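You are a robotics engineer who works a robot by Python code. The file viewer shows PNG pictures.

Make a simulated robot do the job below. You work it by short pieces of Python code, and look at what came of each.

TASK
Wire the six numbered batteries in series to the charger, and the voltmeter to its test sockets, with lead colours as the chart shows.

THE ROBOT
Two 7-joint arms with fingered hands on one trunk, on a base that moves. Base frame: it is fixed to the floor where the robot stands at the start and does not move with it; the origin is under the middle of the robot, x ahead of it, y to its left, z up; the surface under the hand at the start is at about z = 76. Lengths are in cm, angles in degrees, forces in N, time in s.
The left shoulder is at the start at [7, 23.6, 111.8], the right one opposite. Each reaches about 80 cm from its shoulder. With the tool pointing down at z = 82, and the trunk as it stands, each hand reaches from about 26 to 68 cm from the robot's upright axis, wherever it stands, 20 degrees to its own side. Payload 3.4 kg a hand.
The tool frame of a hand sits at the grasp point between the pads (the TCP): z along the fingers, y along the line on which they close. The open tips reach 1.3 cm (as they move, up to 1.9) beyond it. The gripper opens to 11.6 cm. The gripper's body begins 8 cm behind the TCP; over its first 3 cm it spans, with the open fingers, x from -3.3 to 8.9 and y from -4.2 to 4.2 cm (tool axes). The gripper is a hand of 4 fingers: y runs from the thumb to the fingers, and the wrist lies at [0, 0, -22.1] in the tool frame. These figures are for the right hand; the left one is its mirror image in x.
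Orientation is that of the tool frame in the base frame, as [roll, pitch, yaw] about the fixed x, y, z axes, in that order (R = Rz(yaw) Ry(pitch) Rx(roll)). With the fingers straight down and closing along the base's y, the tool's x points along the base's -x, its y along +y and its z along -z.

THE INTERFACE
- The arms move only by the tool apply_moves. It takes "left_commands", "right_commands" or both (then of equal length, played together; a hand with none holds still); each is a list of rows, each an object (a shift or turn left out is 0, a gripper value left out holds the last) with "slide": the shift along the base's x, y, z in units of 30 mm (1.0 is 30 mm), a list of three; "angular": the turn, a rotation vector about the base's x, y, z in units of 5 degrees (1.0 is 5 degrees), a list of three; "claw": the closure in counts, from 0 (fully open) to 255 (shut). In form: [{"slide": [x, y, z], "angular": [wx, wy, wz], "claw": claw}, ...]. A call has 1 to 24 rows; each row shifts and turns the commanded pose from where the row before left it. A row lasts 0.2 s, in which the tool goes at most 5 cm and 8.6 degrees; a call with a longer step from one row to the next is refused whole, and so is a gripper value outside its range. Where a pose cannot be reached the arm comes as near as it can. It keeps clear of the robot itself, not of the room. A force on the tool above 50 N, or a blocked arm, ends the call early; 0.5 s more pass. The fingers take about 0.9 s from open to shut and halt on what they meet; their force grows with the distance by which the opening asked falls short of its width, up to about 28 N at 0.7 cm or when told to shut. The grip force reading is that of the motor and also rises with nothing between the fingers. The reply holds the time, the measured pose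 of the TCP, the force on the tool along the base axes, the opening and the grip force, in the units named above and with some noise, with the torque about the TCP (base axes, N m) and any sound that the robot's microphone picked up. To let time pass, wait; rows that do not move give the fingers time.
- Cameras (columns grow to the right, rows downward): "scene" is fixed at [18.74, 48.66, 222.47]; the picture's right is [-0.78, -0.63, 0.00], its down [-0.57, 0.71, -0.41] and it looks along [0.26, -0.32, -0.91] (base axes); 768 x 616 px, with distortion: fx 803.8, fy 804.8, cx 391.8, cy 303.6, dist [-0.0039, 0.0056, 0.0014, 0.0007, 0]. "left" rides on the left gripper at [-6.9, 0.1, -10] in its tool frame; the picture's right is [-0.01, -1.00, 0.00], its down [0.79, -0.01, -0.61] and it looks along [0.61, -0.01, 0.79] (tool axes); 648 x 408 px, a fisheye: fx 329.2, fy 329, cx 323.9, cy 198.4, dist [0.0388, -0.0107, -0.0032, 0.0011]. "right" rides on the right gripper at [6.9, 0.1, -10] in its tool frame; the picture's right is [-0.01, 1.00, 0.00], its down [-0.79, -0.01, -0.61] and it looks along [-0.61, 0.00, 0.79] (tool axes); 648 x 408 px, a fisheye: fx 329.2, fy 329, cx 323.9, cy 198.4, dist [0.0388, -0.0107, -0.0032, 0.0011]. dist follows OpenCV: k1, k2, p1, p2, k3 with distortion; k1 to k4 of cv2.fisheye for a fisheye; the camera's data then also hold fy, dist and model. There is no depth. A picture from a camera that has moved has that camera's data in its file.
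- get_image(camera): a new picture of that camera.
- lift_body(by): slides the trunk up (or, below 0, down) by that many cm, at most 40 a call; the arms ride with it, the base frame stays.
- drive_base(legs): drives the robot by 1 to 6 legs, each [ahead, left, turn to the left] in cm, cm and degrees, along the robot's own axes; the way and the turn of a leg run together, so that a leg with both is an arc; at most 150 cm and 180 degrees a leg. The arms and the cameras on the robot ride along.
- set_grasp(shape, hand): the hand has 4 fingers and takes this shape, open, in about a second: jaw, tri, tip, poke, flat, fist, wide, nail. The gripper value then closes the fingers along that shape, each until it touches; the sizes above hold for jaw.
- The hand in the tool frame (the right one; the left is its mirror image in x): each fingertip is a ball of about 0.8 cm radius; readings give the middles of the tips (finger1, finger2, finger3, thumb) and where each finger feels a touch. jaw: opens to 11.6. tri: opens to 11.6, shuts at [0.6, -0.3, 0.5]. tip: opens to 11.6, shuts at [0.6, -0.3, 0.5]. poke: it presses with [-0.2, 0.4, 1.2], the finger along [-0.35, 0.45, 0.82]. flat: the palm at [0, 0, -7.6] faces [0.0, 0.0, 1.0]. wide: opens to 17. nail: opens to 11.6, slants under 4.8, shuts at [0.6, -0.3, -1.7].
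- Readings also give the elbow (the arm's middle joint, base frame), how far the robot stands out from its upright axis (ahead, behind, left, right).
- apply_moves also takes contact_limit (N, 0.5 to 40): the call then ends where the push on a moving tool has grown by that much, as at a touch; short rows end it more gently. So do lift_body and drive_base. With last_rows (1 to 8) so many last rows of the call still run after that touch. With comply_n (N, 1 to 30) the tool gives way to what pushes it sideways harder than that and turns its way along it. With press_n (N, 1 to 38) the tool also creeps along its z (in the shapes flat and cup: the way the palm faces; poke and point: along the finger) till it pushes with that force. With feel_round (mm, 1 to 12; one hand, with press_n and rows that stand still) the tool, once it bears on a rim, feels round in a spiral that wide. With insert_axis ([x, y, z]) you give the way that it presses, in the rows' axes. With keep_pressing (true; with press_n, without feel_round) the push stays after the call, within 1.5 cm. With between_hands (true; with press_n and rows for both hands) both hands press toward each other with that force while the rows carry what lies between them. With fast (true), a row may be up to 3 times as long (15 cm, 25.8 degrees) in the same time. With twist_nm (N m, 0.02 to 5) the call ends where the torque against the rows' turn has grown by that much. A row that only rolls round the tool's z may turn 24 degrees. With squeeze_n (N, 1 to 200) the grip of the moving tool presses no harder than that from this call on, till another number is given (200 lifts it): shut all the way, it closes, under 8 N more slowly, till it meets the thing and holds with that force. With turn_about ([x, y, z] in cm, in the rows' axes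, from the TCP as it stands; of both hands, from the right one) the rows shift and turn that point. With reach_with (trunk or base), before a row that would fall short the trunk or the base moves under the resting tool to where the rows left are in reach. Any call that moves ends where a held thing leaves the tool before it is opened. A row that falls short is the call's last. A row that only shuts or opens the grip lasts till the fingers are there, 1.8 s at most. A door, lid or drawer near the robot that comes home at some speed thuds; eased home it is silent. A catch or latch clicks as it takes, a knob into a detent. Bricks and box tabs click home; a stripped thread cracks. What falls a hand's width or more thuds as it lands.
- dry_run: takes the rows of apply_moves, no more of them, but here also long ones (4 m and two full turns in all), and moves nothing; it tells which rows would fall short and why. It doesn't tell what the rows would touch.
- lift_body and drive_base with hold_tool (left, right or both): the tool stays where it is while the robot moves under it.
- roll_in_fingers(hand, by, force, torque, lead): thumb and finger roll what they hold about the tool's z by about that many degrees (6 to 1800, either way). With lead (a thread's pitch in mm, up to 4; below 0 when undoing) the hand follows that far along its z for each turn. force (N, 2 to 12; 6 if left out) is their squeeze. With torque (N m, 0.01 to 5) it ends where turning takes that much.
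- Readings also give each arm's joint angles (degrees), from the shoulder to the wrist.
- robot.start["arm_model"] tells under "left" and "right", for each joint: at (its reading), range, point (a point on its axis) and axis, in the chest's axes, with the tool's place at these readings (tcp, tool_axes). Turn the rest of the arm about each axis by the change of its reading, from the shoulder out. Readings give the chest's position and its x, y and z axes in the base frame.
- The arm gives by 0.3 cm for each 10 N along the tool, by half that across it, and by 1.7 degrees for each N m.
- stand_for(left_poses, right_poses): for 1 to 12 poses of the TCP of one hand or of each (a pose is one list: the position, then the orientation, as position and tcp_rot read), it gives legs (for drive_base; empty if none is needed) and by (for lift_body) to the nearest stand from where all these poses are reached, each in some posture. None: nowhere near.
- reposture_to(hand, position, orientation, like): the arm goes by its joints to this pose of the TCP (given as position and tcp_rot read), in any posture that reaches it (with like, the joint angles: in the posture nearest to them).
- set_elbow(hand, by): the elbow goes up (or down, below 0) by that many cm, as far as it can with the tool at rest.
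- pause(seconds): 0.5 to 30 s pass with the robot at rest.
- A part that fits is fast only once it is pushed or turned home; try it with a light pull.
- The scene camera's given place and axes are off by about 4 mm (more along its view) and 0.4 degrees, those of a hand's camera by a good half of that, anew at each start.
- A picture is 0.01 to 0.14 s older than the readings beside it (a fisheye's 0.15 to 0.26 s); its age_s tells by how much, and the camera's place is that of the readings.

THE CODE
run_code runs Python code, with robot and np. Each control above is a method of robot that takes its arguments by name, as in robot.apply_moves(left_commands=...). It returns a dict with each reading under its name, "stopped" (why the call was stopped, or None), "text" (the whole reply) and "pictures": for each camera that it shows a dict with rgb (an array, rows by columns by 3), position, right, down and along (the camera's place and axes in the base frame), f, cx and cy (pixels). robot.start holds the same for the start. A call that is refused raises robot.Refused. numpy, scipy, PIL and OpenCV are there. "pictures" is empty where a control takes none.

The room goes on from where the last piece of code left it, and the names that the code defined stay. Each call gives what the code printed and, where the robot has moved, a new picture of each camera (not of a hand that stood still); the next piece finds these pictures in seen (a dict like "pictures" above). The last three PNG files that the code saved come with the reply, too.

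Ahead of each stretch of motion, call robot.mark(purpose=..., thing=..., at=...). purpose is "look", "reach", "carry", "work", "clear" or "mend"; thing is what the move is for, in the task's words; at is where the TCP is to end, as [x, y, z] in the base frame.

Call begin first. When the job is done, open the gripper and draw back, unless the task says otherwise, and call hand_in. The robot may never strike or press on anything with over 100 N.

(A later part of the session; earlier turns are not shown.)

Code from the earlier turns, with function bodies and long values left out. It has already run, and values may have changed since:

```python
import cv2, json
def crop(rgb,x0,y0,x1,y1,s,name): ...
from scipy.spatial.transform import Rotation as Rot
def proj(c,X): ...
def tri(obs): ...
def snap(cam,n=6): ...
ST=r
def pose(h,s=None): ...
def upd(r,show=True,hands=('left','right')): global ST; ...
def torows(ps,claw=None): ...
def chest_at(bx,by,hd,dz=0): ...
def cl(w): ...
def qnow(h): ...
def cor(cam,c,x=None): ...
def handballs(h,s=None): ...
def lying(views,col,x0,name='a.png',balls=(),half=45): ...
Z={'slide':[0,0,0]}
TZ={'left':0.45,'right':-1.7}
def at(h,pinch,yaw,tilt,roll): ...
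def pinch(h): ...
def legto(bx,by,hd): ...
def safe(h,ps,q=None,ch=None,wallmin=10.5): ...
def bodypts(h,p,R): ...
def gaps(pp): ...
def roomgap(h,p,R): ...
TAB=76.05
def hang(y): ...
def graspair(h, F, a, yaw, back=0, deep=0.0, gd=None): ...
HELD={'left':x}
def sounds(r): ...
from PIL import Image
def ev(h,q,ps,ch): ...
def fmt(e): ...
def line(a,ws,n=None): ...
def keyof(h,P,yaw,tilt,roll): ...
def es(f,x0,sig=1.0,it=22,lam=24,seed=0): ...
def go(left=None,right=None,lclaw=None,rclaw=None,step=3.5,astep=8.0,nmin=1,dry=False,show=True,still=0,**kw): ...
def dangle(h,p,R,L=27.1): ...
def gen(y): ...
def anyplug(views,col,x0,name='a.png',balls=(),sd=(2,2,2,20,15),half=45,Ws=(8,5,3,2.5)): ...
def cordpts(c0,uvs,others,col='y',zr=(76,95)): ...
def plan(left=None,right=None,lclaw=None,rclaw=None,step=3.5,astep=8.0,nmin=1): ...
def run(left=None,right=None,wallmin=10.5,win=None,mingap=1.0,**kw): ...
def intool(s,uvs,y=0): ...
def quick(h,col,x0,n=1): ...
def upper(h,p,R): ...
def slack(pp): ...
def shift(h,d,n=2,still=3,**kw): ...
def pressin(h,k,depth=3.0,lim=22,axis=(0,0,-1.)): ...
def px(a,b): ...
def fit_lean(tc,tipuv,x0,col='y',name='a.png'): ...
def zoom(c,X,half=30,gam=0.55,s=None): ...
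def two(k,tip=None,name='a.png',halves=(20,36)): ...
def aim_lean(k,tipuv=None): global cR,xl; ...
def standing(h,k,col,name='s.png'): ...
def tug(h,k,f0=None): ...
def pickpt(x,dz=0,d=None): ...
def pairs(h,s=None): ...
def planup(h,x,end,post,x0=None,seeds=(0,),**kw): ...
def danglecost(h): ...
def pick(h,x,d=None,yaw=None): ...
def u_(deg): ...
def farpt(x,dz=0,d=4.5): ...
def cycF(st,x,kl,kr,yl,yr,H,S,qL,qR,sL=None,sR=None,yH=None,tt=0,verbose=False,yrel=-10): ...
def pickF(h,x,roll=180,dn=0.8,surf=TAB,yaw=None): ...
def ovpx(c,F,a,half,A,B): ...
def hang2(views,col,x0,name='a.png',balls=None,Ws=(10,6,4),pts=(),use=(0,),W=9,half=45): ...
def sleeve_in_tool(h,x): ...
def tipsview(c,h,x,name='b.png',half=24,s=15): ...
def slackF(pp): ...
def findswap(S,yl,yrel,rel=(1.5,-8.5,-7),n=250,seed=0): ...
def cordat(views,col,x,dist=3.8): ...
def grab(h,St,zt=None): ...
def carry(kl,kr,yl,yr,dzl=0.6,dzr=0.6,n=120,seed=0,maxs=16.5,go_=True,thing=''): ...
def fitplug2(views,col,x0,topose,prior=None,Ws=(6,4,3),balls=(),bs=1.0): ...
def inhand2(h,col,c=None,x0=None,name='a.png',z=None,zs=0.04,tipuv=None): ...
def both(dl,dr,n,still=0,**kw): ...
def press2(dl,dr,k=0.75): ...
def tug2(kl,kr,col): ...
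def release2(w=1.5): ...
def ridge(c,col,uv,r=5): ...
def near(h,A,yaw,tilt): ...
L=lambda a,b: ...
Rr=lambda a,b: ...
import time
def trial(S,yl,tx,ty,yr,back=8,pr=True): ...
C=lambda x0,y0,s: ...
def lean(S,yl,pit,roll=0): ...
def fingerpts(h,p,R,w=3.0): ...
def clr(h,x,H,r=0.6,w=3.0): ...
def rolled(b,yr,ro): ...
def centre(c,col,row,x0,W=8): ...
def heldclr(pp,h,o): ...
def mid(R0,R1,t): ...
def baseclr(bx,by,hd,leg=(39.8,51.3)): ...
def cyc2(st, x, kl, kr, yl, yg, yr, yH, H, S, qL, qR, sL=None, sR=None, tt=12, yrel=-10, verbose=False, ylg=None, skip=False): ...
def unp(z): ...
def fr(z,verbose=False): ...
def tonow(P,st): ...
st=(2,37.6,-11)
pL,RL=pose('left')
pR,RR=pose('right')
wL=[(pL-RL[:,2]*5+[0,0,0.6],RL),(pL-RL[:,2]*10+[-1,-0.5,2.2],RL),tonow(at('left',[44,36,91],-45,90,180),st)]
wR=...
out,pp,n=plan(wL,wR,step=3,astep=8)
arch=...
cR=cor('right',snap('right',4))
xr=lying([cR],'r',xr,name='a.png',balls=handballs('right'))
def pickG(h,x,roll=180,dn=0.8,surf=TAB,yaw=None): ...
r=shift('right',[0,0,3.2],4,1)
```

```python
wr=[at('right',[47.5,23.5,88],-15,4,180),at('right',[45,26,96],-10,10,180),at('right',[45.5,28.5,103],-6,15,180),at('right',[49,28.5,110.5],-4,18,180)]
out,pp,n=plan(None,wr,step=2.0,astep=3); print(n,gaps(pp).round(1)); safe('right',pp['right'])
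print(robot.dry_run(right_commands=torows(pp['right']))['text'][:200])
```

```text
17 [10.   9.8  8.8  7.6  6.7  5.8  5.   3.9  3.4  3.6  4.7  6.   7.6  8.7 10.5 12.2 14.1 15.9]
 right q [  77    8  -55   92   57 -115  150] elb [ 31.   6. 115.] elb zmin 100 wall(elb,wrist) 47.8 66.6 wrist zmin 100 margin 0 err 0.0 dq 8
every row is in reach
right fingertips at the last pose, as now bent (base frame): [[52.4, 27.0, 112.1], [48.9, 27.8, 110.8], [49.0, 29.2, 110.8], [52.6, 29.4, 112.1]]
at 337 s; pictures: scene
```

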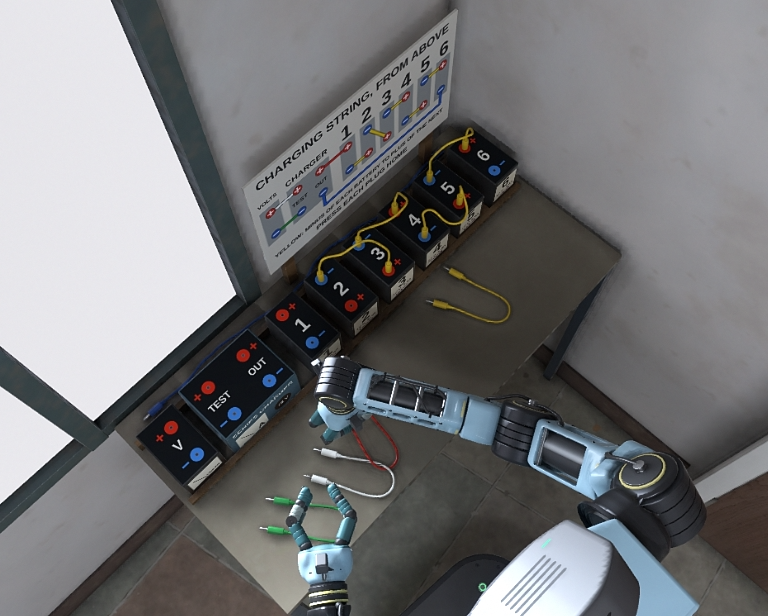

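```python
for wr in ([at('right',[48,23.7,88],-15,6,180),at('right',[46.5,26.5,96],-10,14,180),at('right',[47.5,29,103],-6,19,180),at('right',[51,29,110.5],-4,21,180)],
           [at('right',[48.5,24,88],-15,6,180),at('right',[47.5,27.5,96],-10,14,180),at('right',[48.5,30,103],-6,19,180),at('right',[51,30,110.5],-4,21,180)]):
    out,pp,n=plan(None,wr,step=2.0,astep=3); print(n,gaps(pp).min().round(1)); safe('right',pp['right'])
```

```text
17 3.9
 right q [  74    4  -51   89   48 -115  145] elb [ 31.   8. 114.] elb zmin 100 wall(elb,wrist) 49.5 66.6 wrist zmin 100 margin 0 err 0.0 dq 6
17 4.0
 right q [  74    2  -52   87   47 -115  145] elb [ 31.   9. 114.] elb zmin 100 wall(elb,wrist) 50.7 66.6 wrist zmin 100 margin 0 err 0.0 dq 6
at 337 s; pictures: none, as the robot has not moved
```

```python
print(ST['robot x, y, heading'])
for dz in (5,8):
    ch=chest_at(1.9,37.32,-10.5,8+dz); p_,R_=pose('right')
    wr=[at('right',[47.5,24.5,90],-14,5,180),at('right',[46,27,97],-10,10,180),at('right',[47,29,103],-6,14,180),at('right',[50.5,29,110.5],-4,16,180)]
    print(dz,fmt(ev('right',qnow('right'),line((p_+[0,0,dz],R_),wr),ch)))
    print(cyc2((1.9,37.32,-10.5,8+dz),xr,'O+','1+',-42,27,14,-4,[45.7,29,89],[58.5,29,103],qnow('left'),qnow('right'),tt=16,verbose=True,ylg=-48)[0])
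```

```text
[1.9, 37.32, -10.5]
5 q [  67    3  -51   87   45 -114  143] elb [ 30.   9. 116.] zmin 104 wall 49.9 margin 0 err 0.0 dq 10
     q [ 40  -2 -44  47  25 -80 129] elb [ 24.  12. 105.] zmin 103 wall 48.4 margin 19 err 0.0 dq 14
     q [  67    4  -52   88   46 -113  144] elb [ 30.   8. 116.] zmin 105 wall 50.9 margin 1 err 0.0 dq 9
     q [ 63   5 -55  57  40 -87 129] elb [ 29.   8. 114.] zmin 114 wall 47.8 margin 4 err 0.0 dq 5
     q [ 17  21 -40  87 -25   3 141] elb [ 13.   3. 100.] zmin 100 wall 35.7 margin 29 err 0.0 dq 14
     q [ 16   8 -17  67 -41  15 143] elb [14.  8. 99.] zmin 99 wall 45.9 margin 11 err 0.9 dq 21
     q [  57   34 -123  103  -69  -64 -138] elb [ 35.  69. 111.] zmin 111 wall 111.8 margin 18 err 0.0 dq 6
     q [  77   41 -113  110  -45  -49 -146] elb [ 37.  71. 119.] zmin 112 wall 112.5 margin 25 err 0.0 dq 4
     q [  63   31 -112   75  -73  -45 -116] elb [ 37.  67. 113.] zmin 111 wall 99.1 margin 30 err 0.0 dq 16
152.1556104397106
8 q [  60    2  -49   88   38 -114  140] elb [ 29.   9. 116.] zmin 107 wall 51.3 margin 1 err 0.0 dq 13
     q [ 42  -6 -44  34  25 -72 126] elb [ 25.  14. 109.] zmin 105 wall 48.5 margin 17 err 0.0 dq 16
     q [  59    1  -47   89   36 -114  139] elb [ 29.  10. 115.] zmin 108 wall 51.8 margin 1 err 0.0 dq 13
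     q [ 57   2 -48  54  31 -85 125] elb [ 28.  10. 115.] zmin 115 wall 49.1 margin 4 err 0.0 dq 6
     q [ 16  18 -38  81 -14   8 127] elb [ 13.   4. 103.] zmin 103 wall 37.9 margin 32 err 0.0 dq 15
     q [ 20  11 -26  58  -7  19 116] elb [ 15.   6. 103.] zmin 103 wall 47.1 margin 17 err 2.8 dq 23
     q [  54   31 -124   96  -72  -65 -134] elb [ 34.  67. 112.] zmin 112 wall 110.5 margin 18 err 0.0 dq 7
     q [  73   39 -114  105  -50  -50 -142] elb [ 37.  70. 120.] zmin 114 wall 111.3 margin 25 err 0.0 dq 4
     q [  60   27 -113   67  -77  -46 -111] elb [ 36.  65. 114.] zmin 112 wall 95.2 margin 17 err 1.1 dq 20
455.99958771105366
at 337 s; pictures: none, as the robot has not moved
```

```python
wr=[at('right',[47.8,23.8,88],-15,4,180),at('right',[46,26.5,96],-10,10,180),at('right',[46.5,28.2,101],-7,13,180)]
r=run(None,wr,step=1.9,astep=3); print(pairs('right'),r.get('right_touch'),sounds(r))
```

```text
right q [  60    9  -55   98   47 -115  151] elb [ 28.   6. 108.] elb zmin 100 wall(elb,wrist) 48.8 66.6 wrist zmin 100 margin 0 err 0.0 dq 7
 rows 13 hand gap 3.7
t 340.5 stopped: None
  right p [48.76, 28.12, 100.4] rot [179.9, -13.1, -7.1] F [0.2, -0.5, -1.1] T [0.01, 0.03, 0.03] w 0.56 gf 4.7
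     q [60.0, 8.8, -53.9, 98.3, 46.7, -115.3, 151.4] elb [28.32, 6.16, 107.66] tips [[1.95, 1.18, -1.85], [-1.89, 0.67, -1.68], [-1.91, -0.67, -1.68], [1.86, -1.16, -1.81]]
    right_touch: [[1.94, 0.59, -1.69], -, -, [1.8, -0.6, -1.62]]
    right joints allow a turn about the tool's z of: [20.0, -330.0]
    stands out: [54.4, 26.3, 51.7, 31.8]
    chest position: [2.19, 37.43, 119.88]
(1.34, 2.34) [[1.94, 0.59, -1.69], None, None, [1.8, -0.6, -1.62]] []
at 341 s; pictures: scene, right, left
```

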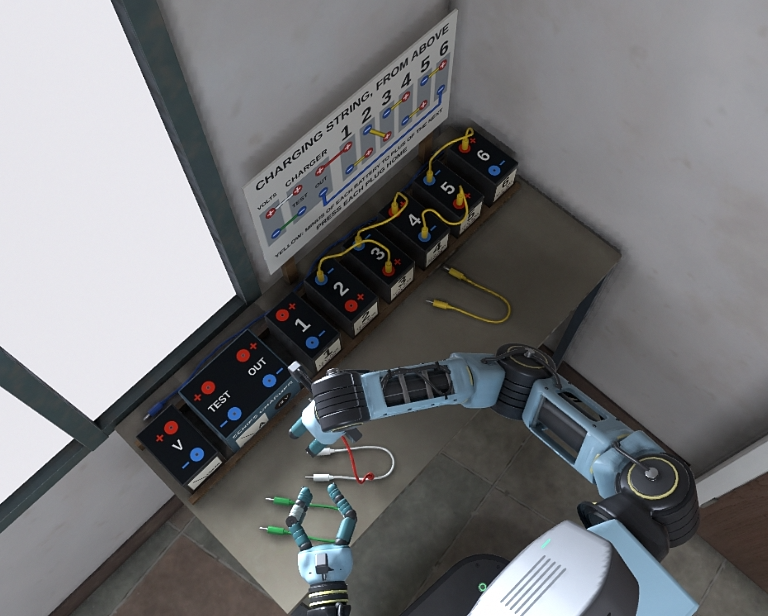

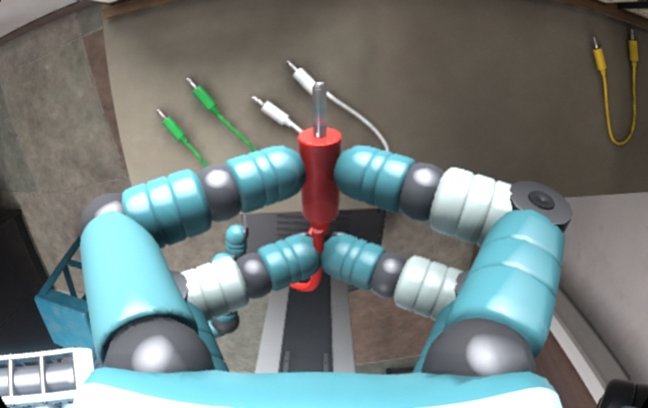

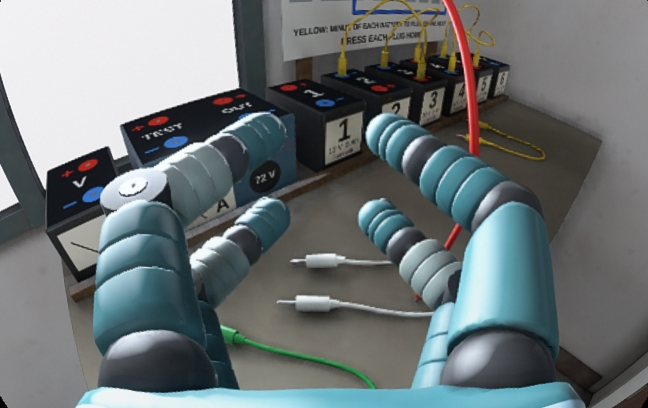

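```python
r=run(None,[at('right',[48,29,105],-6,15,180),at('right',[50.5,29,110.5],-4,16,180)],step=1.8,astep=3,still=2); print(pairs('right'),r.get('right_touch'),sounds(r))
time.sleep(2.5)
```

```text
right q [  77    5  -54   85   55 -115  146] elb [ 31.   8. 115.] elb zmin 109 wall(elb,wrist) 49.3 72.5 wrist zmin 122 margin 0 err 0.0 dq 3
 rows 6 hand gap 7.6
t 342.5 stopped: None
  right p [52.68, 28.62, 109.46] rot [-179.7, -15.8, -4.0] F [-0.1, 0.5, 0.4] T [0.03, -0.01, -0.03] w 0.56 gf 5.4
     q [80.9, 8.3, -59.2, 86.1, 62.2, -110.5, 149.1] elb [30.87, 6.65, 116.9] tips [[1.89, 1.24, -1.99], [-1.89, 0.67, -1.68], [-1.91, -0.67, -1.68], [1.86, -1.16, -1.81]]
    left_mean force: [-0.01, 0.1, -0.05]
    right_mean force: [0.33, -0.13, -0.02]
    right_touch: [[1.87, 0.57, -1.6], -, -, [1.86, -0.63, -1.65]]
    right joints allow a turn about the tool's z of: [20.0, -320.0]
    stands out: [57.6, 26.3, 51.6, 32.0]
    chest position: [2.15, 37.44, 120.03]
(1.34, 2.4) [[1.87, 0.57, -1.6], None, None, [1.86, -0.63, -1.65]] []
at 342 s; pictures: scene, right, left
```

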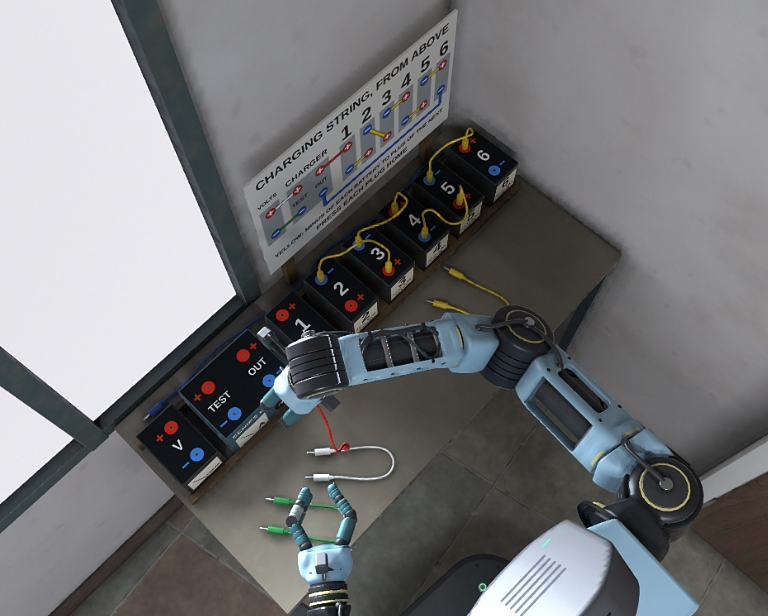

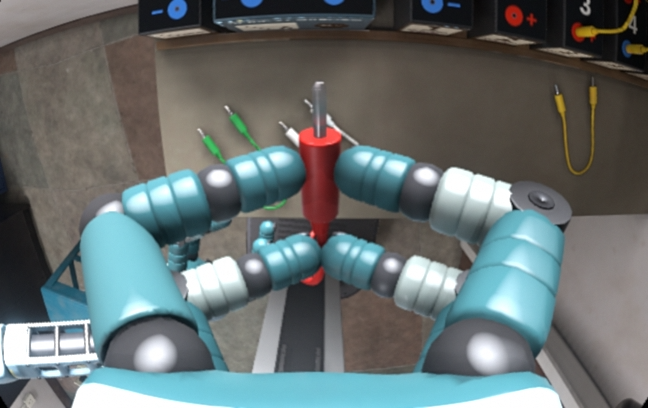

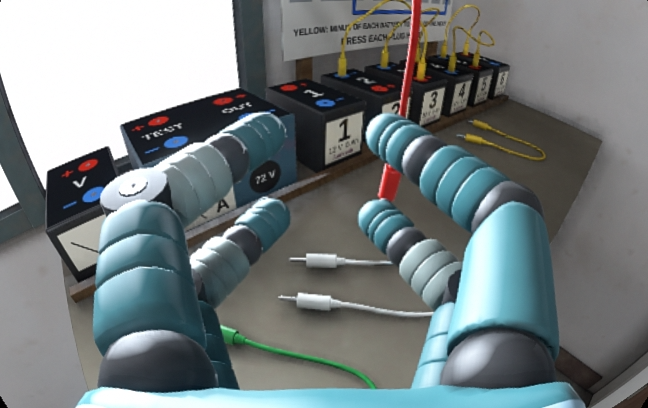

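```python
time.sleep(2.5); cL=cor('left',snap('left',2)); cR=cor('right',snap('right',2)); cs=cor('scene',snap('scene',2))
Image.fromarray(cL['rgb']).resize((1296,816)).save('a.png'); crop(cR['rgb'],240,180,400,330,5,'b.png'); crop(cs['rgb'],290,400,420,530,7,'c.png')
```

```text
at 343 s; pictures: a.png, b.png, c.png
```

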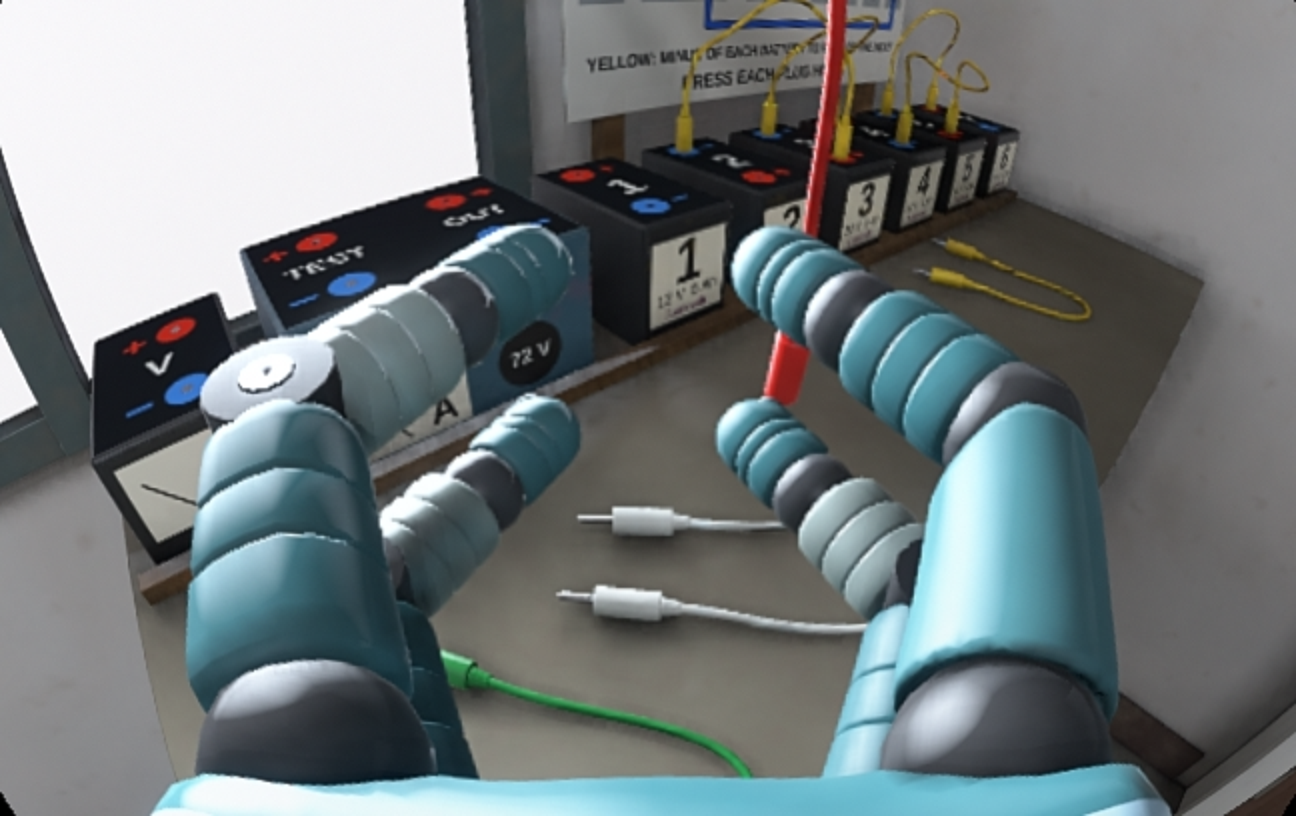

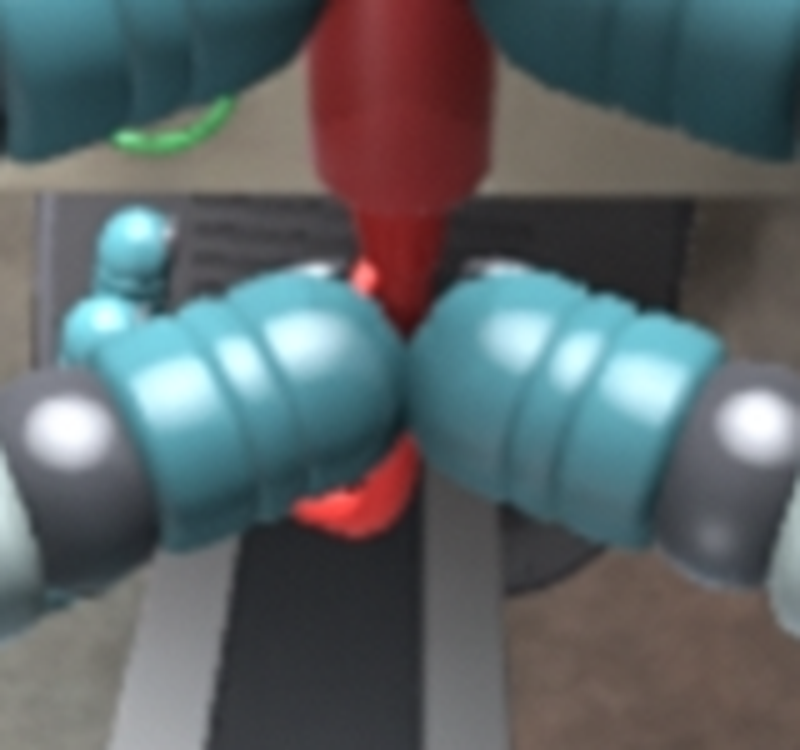

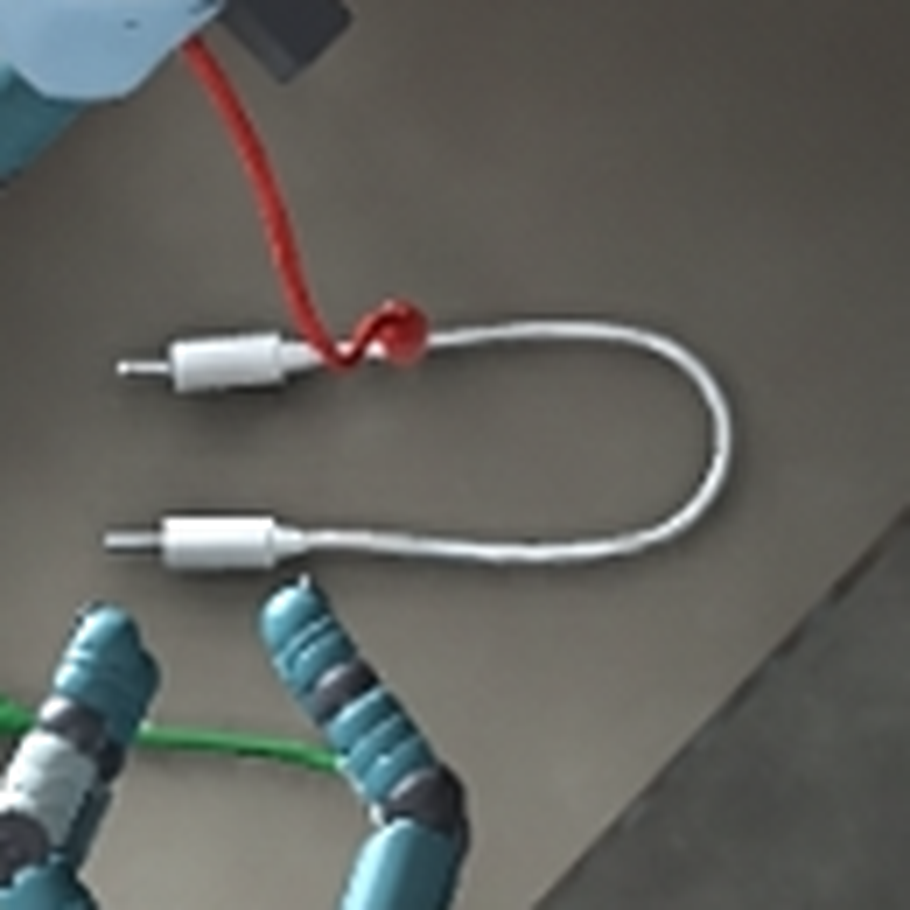

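```python
X,res=tri([(cL,np.array([778,400])/2),(cs,C(290,400,7)(404,337))]); print(X,res)
x=hang2([cL,cs],'r',[*X,0,0]); F,a=hang(x)
e0=graspair('left',F,np.array([0,0,-1.])*0.5+a*0.5,-46,back=3.5)
robot.mark(purpose='reach',thing='second plug of the red lead',at=graspair('left',F,a,-46)[0].round(1).tolist())
assert max(res)<0.4
r=run([e0],None,step=2.5,astep=6,still=2)
cL0=cL; cL=cor('left',snap('left',4)); cs=cor('scene',snap('scene',4))
x=hang2([cL,cL0,cs],'r',x,name='b.png'); St=sleeve_in_tool('left',x); S_,b=cordat([cL,cL0],'r',x); print(S_,b)
```

```text
[46.45 27.19 85.4 ] [0.09327246542649989, 0.09327246542649968]
hanging face [46.46 27.27 85.85] lean [ 8.3 -3.6] sleeve [45.94 27.5  89.36] n [25, 38] rms 0.78 ['rear -0.6 q 0.45 pin [0.2 0.2] q 1.4']
 left q [  59   38 -123  114  -69  -69 -147] elb [ 34.  71. 107.] elb zmin 107 wall(elb,wrist) 113.7 88.9 wrist zmin 90 margin 21 err 0.0 dq 6
 rows 3 hand gap 16.1
t 344.0 stopped: None
  left p [43.22, 30.6, 91.19] rot [23.0, 85.5, -22.9] F [-0.1, -0.3, 0.0] T [0.0, 0.0, 0.02] w 2.79 gf 0.0
     q [58.1, 38.9, -122.4, 114.9, -69.6, -69.2, -148.0] elb [33.97, 70.92, 106.54] tips [[-1.9, 2.23, 0.36], [1.95, 2.17, 0.49], [2.01, -2.18, 0.44], [-1.9, -2.22, 0.5]]
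    left_mean force: [0.79, -0.21, -1.26]
    right_mean force: [-0.22, -0.01, 0.23]
    right_touch: [[1.92, 0.62, -1.58], -, -, [1.8, -0.58, -1.63]]
    left joints allow a turn about the tool's z of: [30.0, -320.0]
    stands out: [57.6, 26.3, 46.2, 32.0]
    chest position: [2.17, 37.35, 119.91]
hanging face [47.34 25.64 84.37] lean [2.6 1.2] sleeve [47.18 25.56 87.92] n [38, 31, 33] rms 0.91 ['rear 0.0 q 0.14 pin [ 1.  -0.2] q 1.6']
left sleeve in tool [ 3.7  -0.77  6.12] upper pair: cord line at [-0.09 -0.83  6.34]
cord [([47.12, 25.76, 88.87], [1.1, -0.4]), ([46.97, 26.07, 89.81], [1.1, -0.6]), ([46.93, 26.2, 90.72], [1.0, -0.5]), ([47.04, 26.1, 91.65], [1.0, 0.9])]
[47.18 25.56 87.92] [ 0.04 -0.14 -0.99]
at 344 s; pictures: scene, left, a.png, b.png
```

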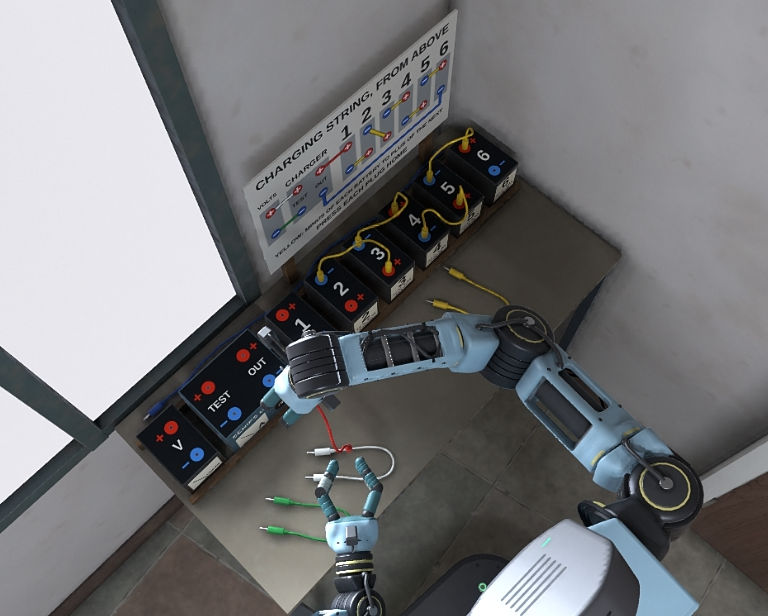

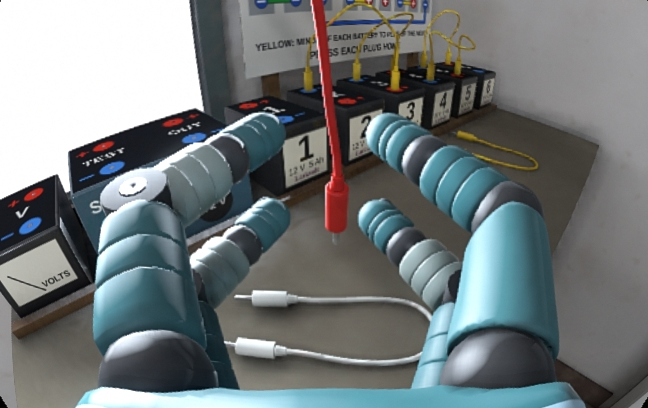

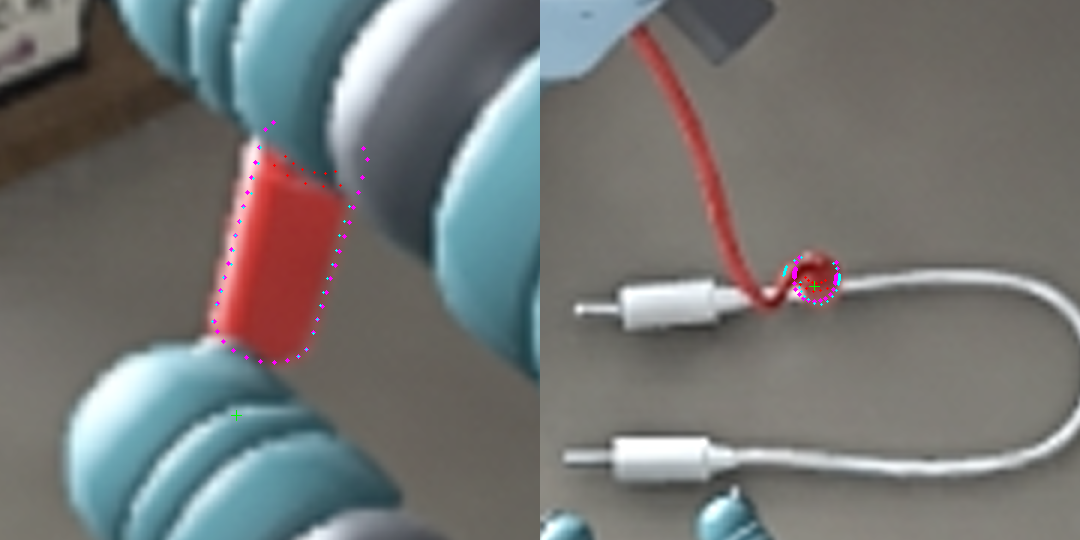

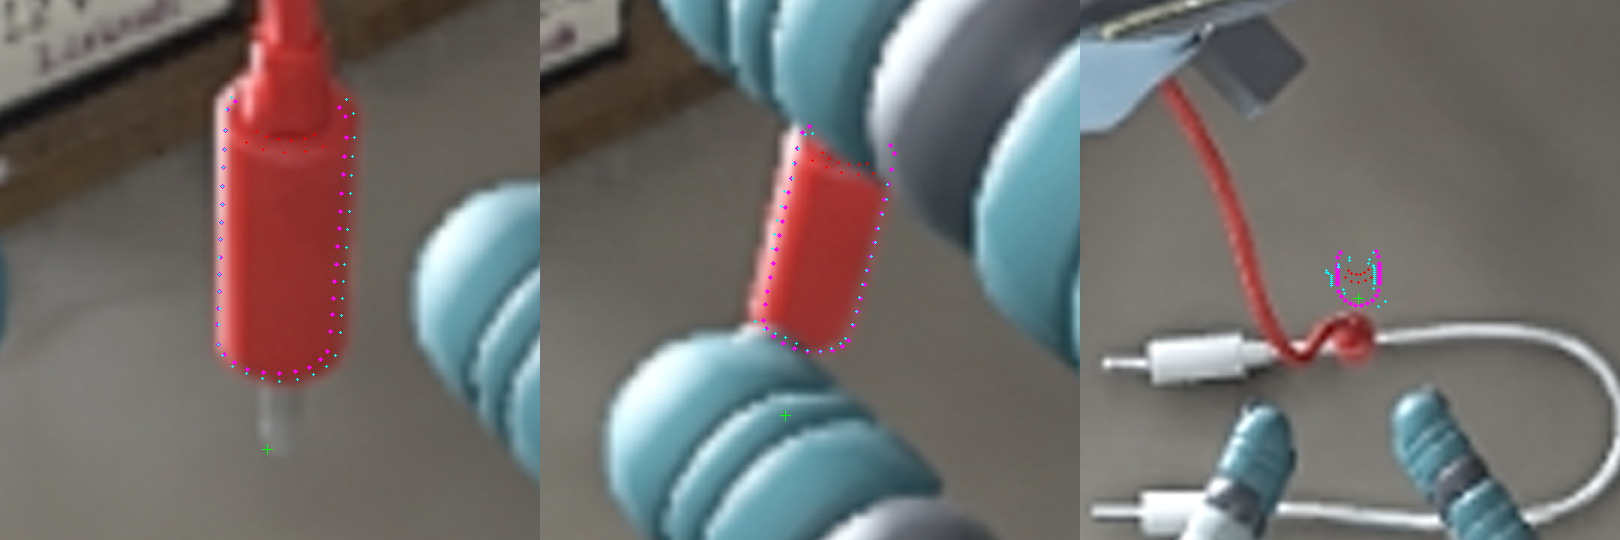

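```python
time.sleep(1.5); cL=cor('left',snap('left',4)); cs=cor('scene',snap('scene',4))
x=hang2([cL,cs],'r',[46.4,27.0,85.6,5,-3],name='b.png'); St=sleeve_in_tool('left',x); S_,b=cordat([cL,cs],'r',x); print(S_,b)
crop(cs['rgb'],325,430,360,465,24,'a.png')
```

```text
hanging face [45.69 27.31 86.25] lean [ 8.5 -8.2] sleeve [45.17 27.81 89.73] n [38, 38] rms 0.73 ['rear 0.2 q 0.14 pin [0.5 0. ] q 1.5']
left sleeve in tool [ 1.68 -0.59  3.25] upper pair: cord line at [-2.08 -0.49  2.74]
cord [([45.05, 28.01, 90.65], [1.1, 1.1]), ([44.99, 28.27, 91.57], [1.1, 1.2]), ([44.95, 28.46, 92.5], [1.1, 1.2]), ([44.86, 28.61, 93.43], [1.0, 1.2])]
[45.17 27.81 89.73] [ 0.08 -0.21 -0.97]
at 344 s; pictures: b.png, a.png
```

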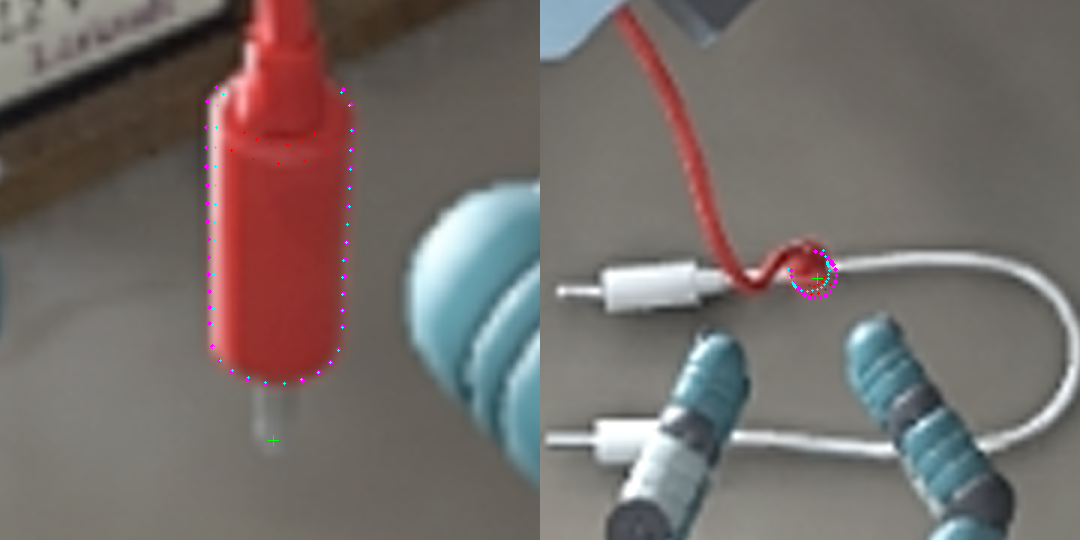

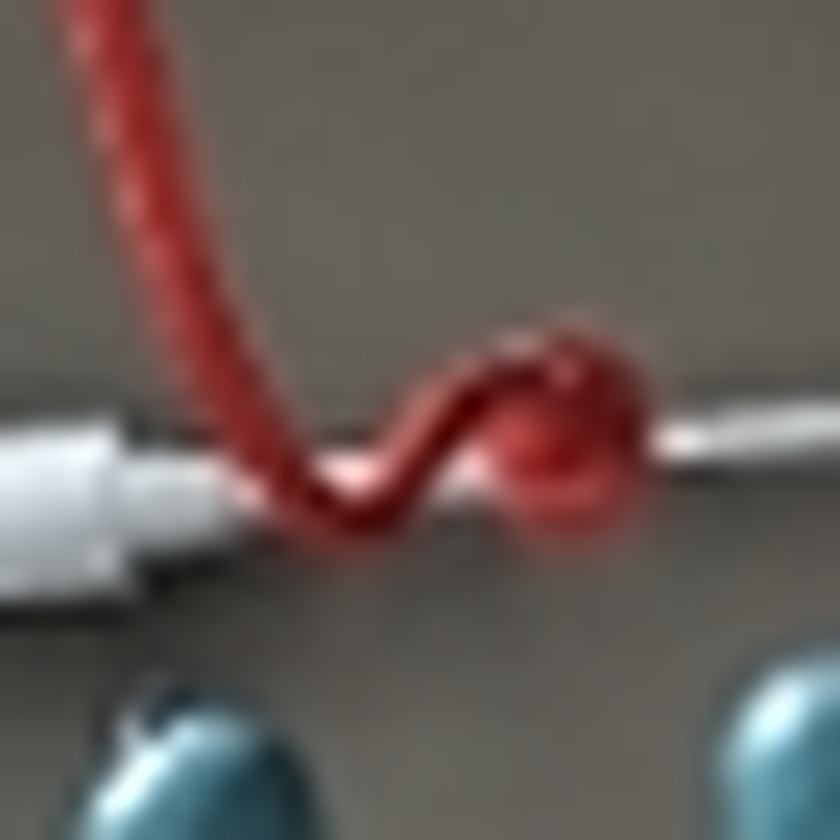

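```python
bb=(b*0.7+hang(x)[1]*0.3); bb/=np.linalg.norm(bb)
e1=graspair('left',S_+bb*3.55,bb,-46)
r=run([e1],None,step=1.6,astep=4,still=2)
cL=cor('left',snap('left',4)); cs=cor('scene',snap('scene',4))
x=hang2([cL,cs],'r',x); St=sleeve_in_tool('left',x); tipsview(cL,'left',x,half=70,s=6); S_,b=cordat([cL,cs],'r',x); print(S_,b,pose('left')[1].T@(S_-b*3.8-pose('left')[0]))
```

```text
left q [  55   32 -120  105  -75  -73 -138] elb [ 34.  68. 105.] elb zmin 105 wall(elb,wrist) 111.2 86.5 wrist zmin 87 margin 25 err 0.0 dq 4
 rows 3 hand gap 15.8
t 345.4 stopped: None
  left p [44.79, 28.28, 91.34] rot [-16.5, 77.6, -62.1] F [-0.1, -0.1, -0.3] T [-0.01, 0.01, -0.01] w 2.79 gf 0.0
     q [55.9, 31.5, -120.5, 104.3, -74.4, -73.5, -137.3] elb [34.78, 67.63, 104.76] tips [[-1.9, 2.23, 0.36], [1.95, 2.17, 0.49], [2.01, -2.18, 0.44], [-1.9, -2.22, 0.5]]
    left_mean force: [0.26, -0.52, -0.22]
    right_mean force: [-0.08, -0.04, -0.09]
    right_touch: [[1.92, 0.59, -1.65], -, -, [1.78, -0.59, -1.59]]
    left joints allow a turn about the tool's z of: [40.0, -310.0]
    stands out: [57.7, 26.3, 43.1, 32.0]
    chest position: [2.17, 37.36, 119.89]
hanging face [46.08 27.12 85.77] lean [ 6.1 -4.9] sleeve [45.7  27.42 89.29] n [38, 37] rms 0.43 ['rear 0.0 q 0.20 pin [-0.2  0. ] q 1.7']
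left sleeve in tool [2.26 0.18 0.8 ] upper pair: cord line at [-1.52 -0.11  1.07]
cord [([45.5, 27.88, 90.19], [1.1, 1.0]), ([45.22, 28.11, 91.06], [1.0, 1.0]), ([45.11, 28.34, 91.95], [1.0, 1.0]), ([44.92, 28.08, 92.89], [1.1, 0.9])]
[45.7  27.42 89.29] [ 0.21 -0.17 -0.96] [-1.52 -0.14  0.55]
at 345 s; pictures: scene, left, a.png, b.png
```

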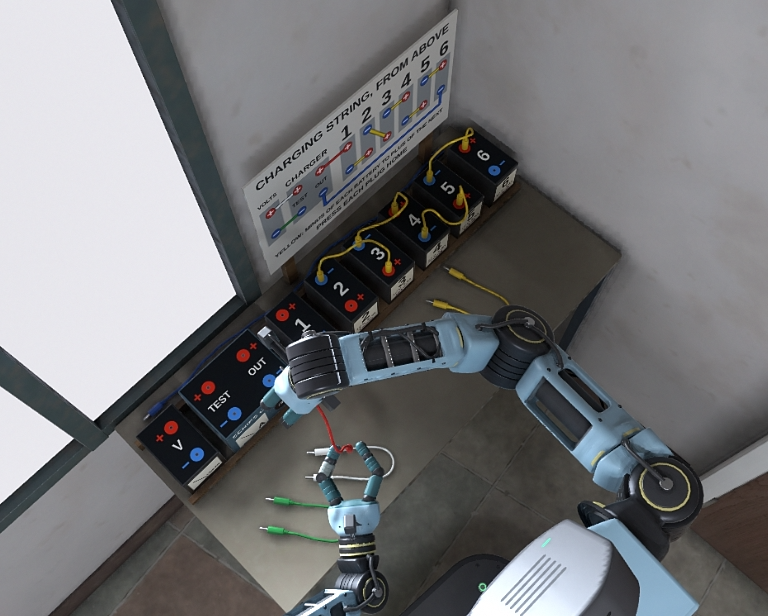

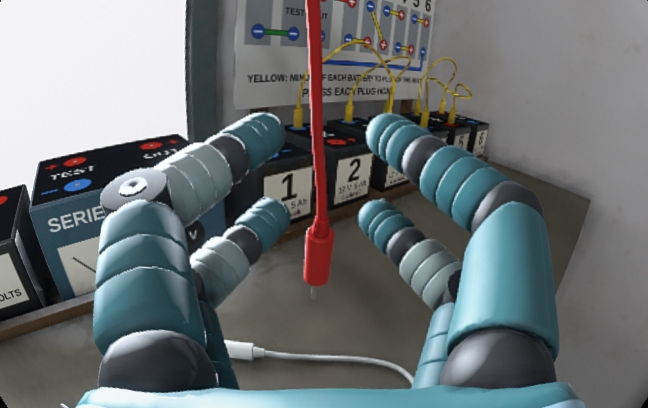

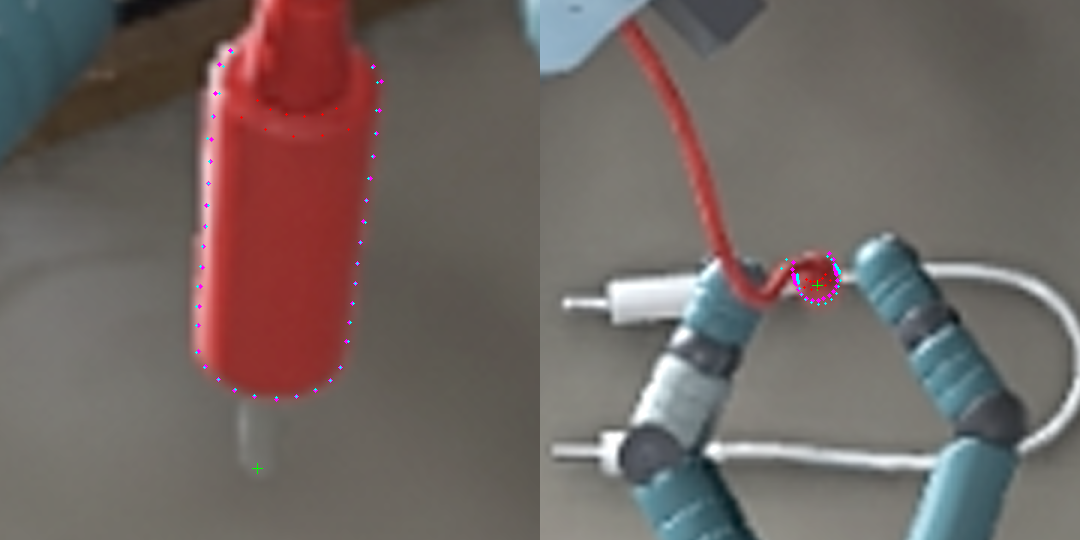

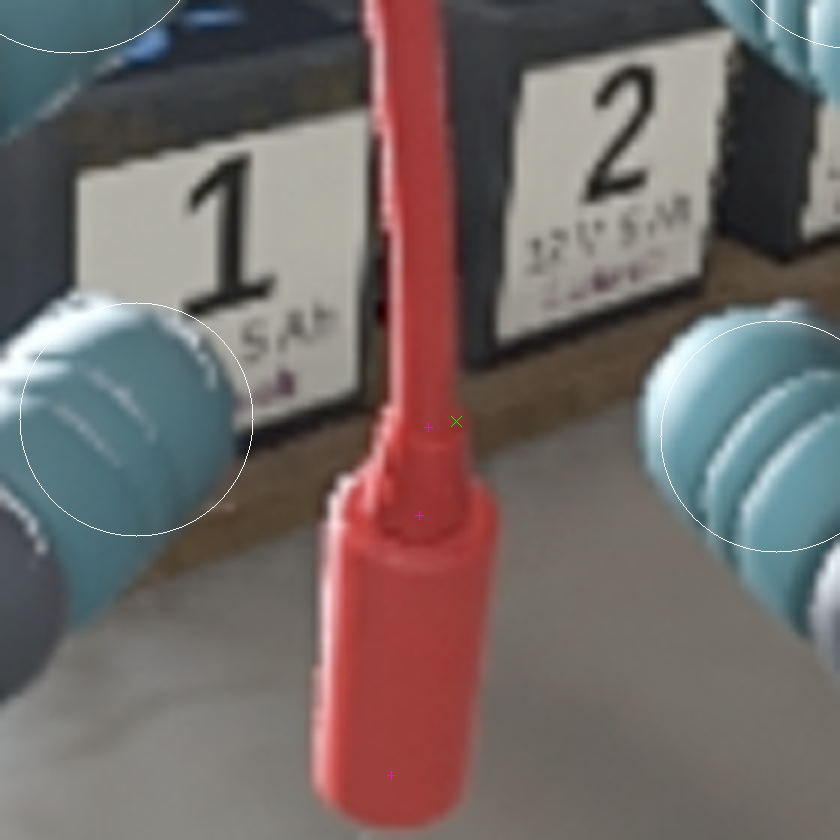

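```python
cs=cor('scene',snap('scene',12)); p_,R_=pose('left')
im,back_,fw=zoom(cs,S_,half=25,gam=0.8,s=18)
g=lambda X:tuple(int(round(v)) for v in fw(proj(cs,X)))
im0=im.copy()
for t in np.array(ST['left_fingertips']):
    X=p_+R_@t; cv2.circle(im,g(X),int(0.8*cs['f']/np.linalg.norm(X-cs['position'])*18),(255,255,0) if t[0]<0 else (255,0,255),1)
for z in (0,0.5,1,1.5):
    cv2.drawMarker(im,g(p_+R_@[1.9,0,z]),(255,0,255),0,8,1); cv2.drawMarker(im,g(p_+R_@[-1.9,0,z]),(255,255,0),1,8,1)
Image.fromarray(np.hstack([im,im0])).save('a.png')
```

```text
at 345 s; pictures: a.png
```

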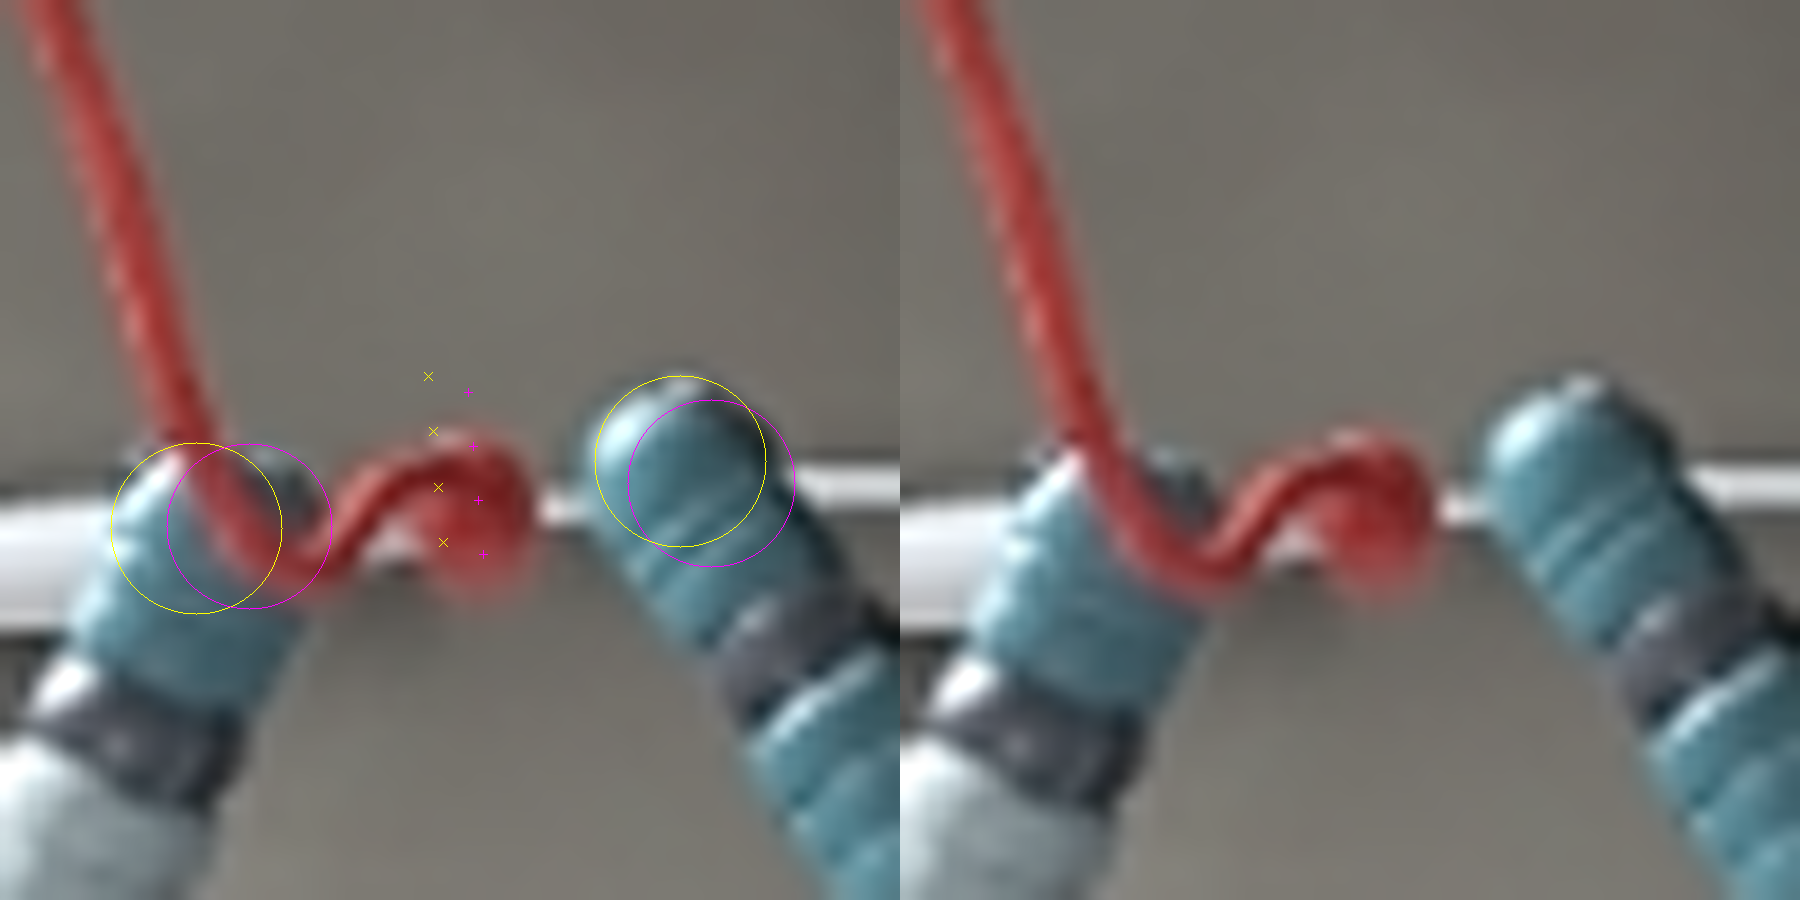

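```python
r=grab('left',[2.17,0.06,0.72],zt=0.52)
HELD['left'],tc=inhand2('left','r',x0=[3.5,0,0.5,0,0]); print(pinch('left'),pinch('right'),pairs('right'))
```

```text
moved [ 0.21 -0.15 -0.23] (1.68, 1.74) [None, [1.89, 0.17, 0.54], [1.9, -0.4, 0.44], None] [[-1.97, 0.98, 0.58], [1.93, 0.67, 0.44], [1.89, -1.01, 0.55], [-1.9, -0.76, 0.63]] []
left in hand: d 3.41 y -0.21 z 0.49 yaw 1.2 pitch -9.0 tip [ 6.85 -0.11 -0.29] n 29 rms 0.15 bias -0.08 rear shift -1.6 q 0.16 pin off [-0.5  -0.25] q 1.9
[45.6  27.37 89.3 ] [ 50.45  28.63 110.3 ] (1.34, 2.4)
at 348 s; pictures: scene, left
```

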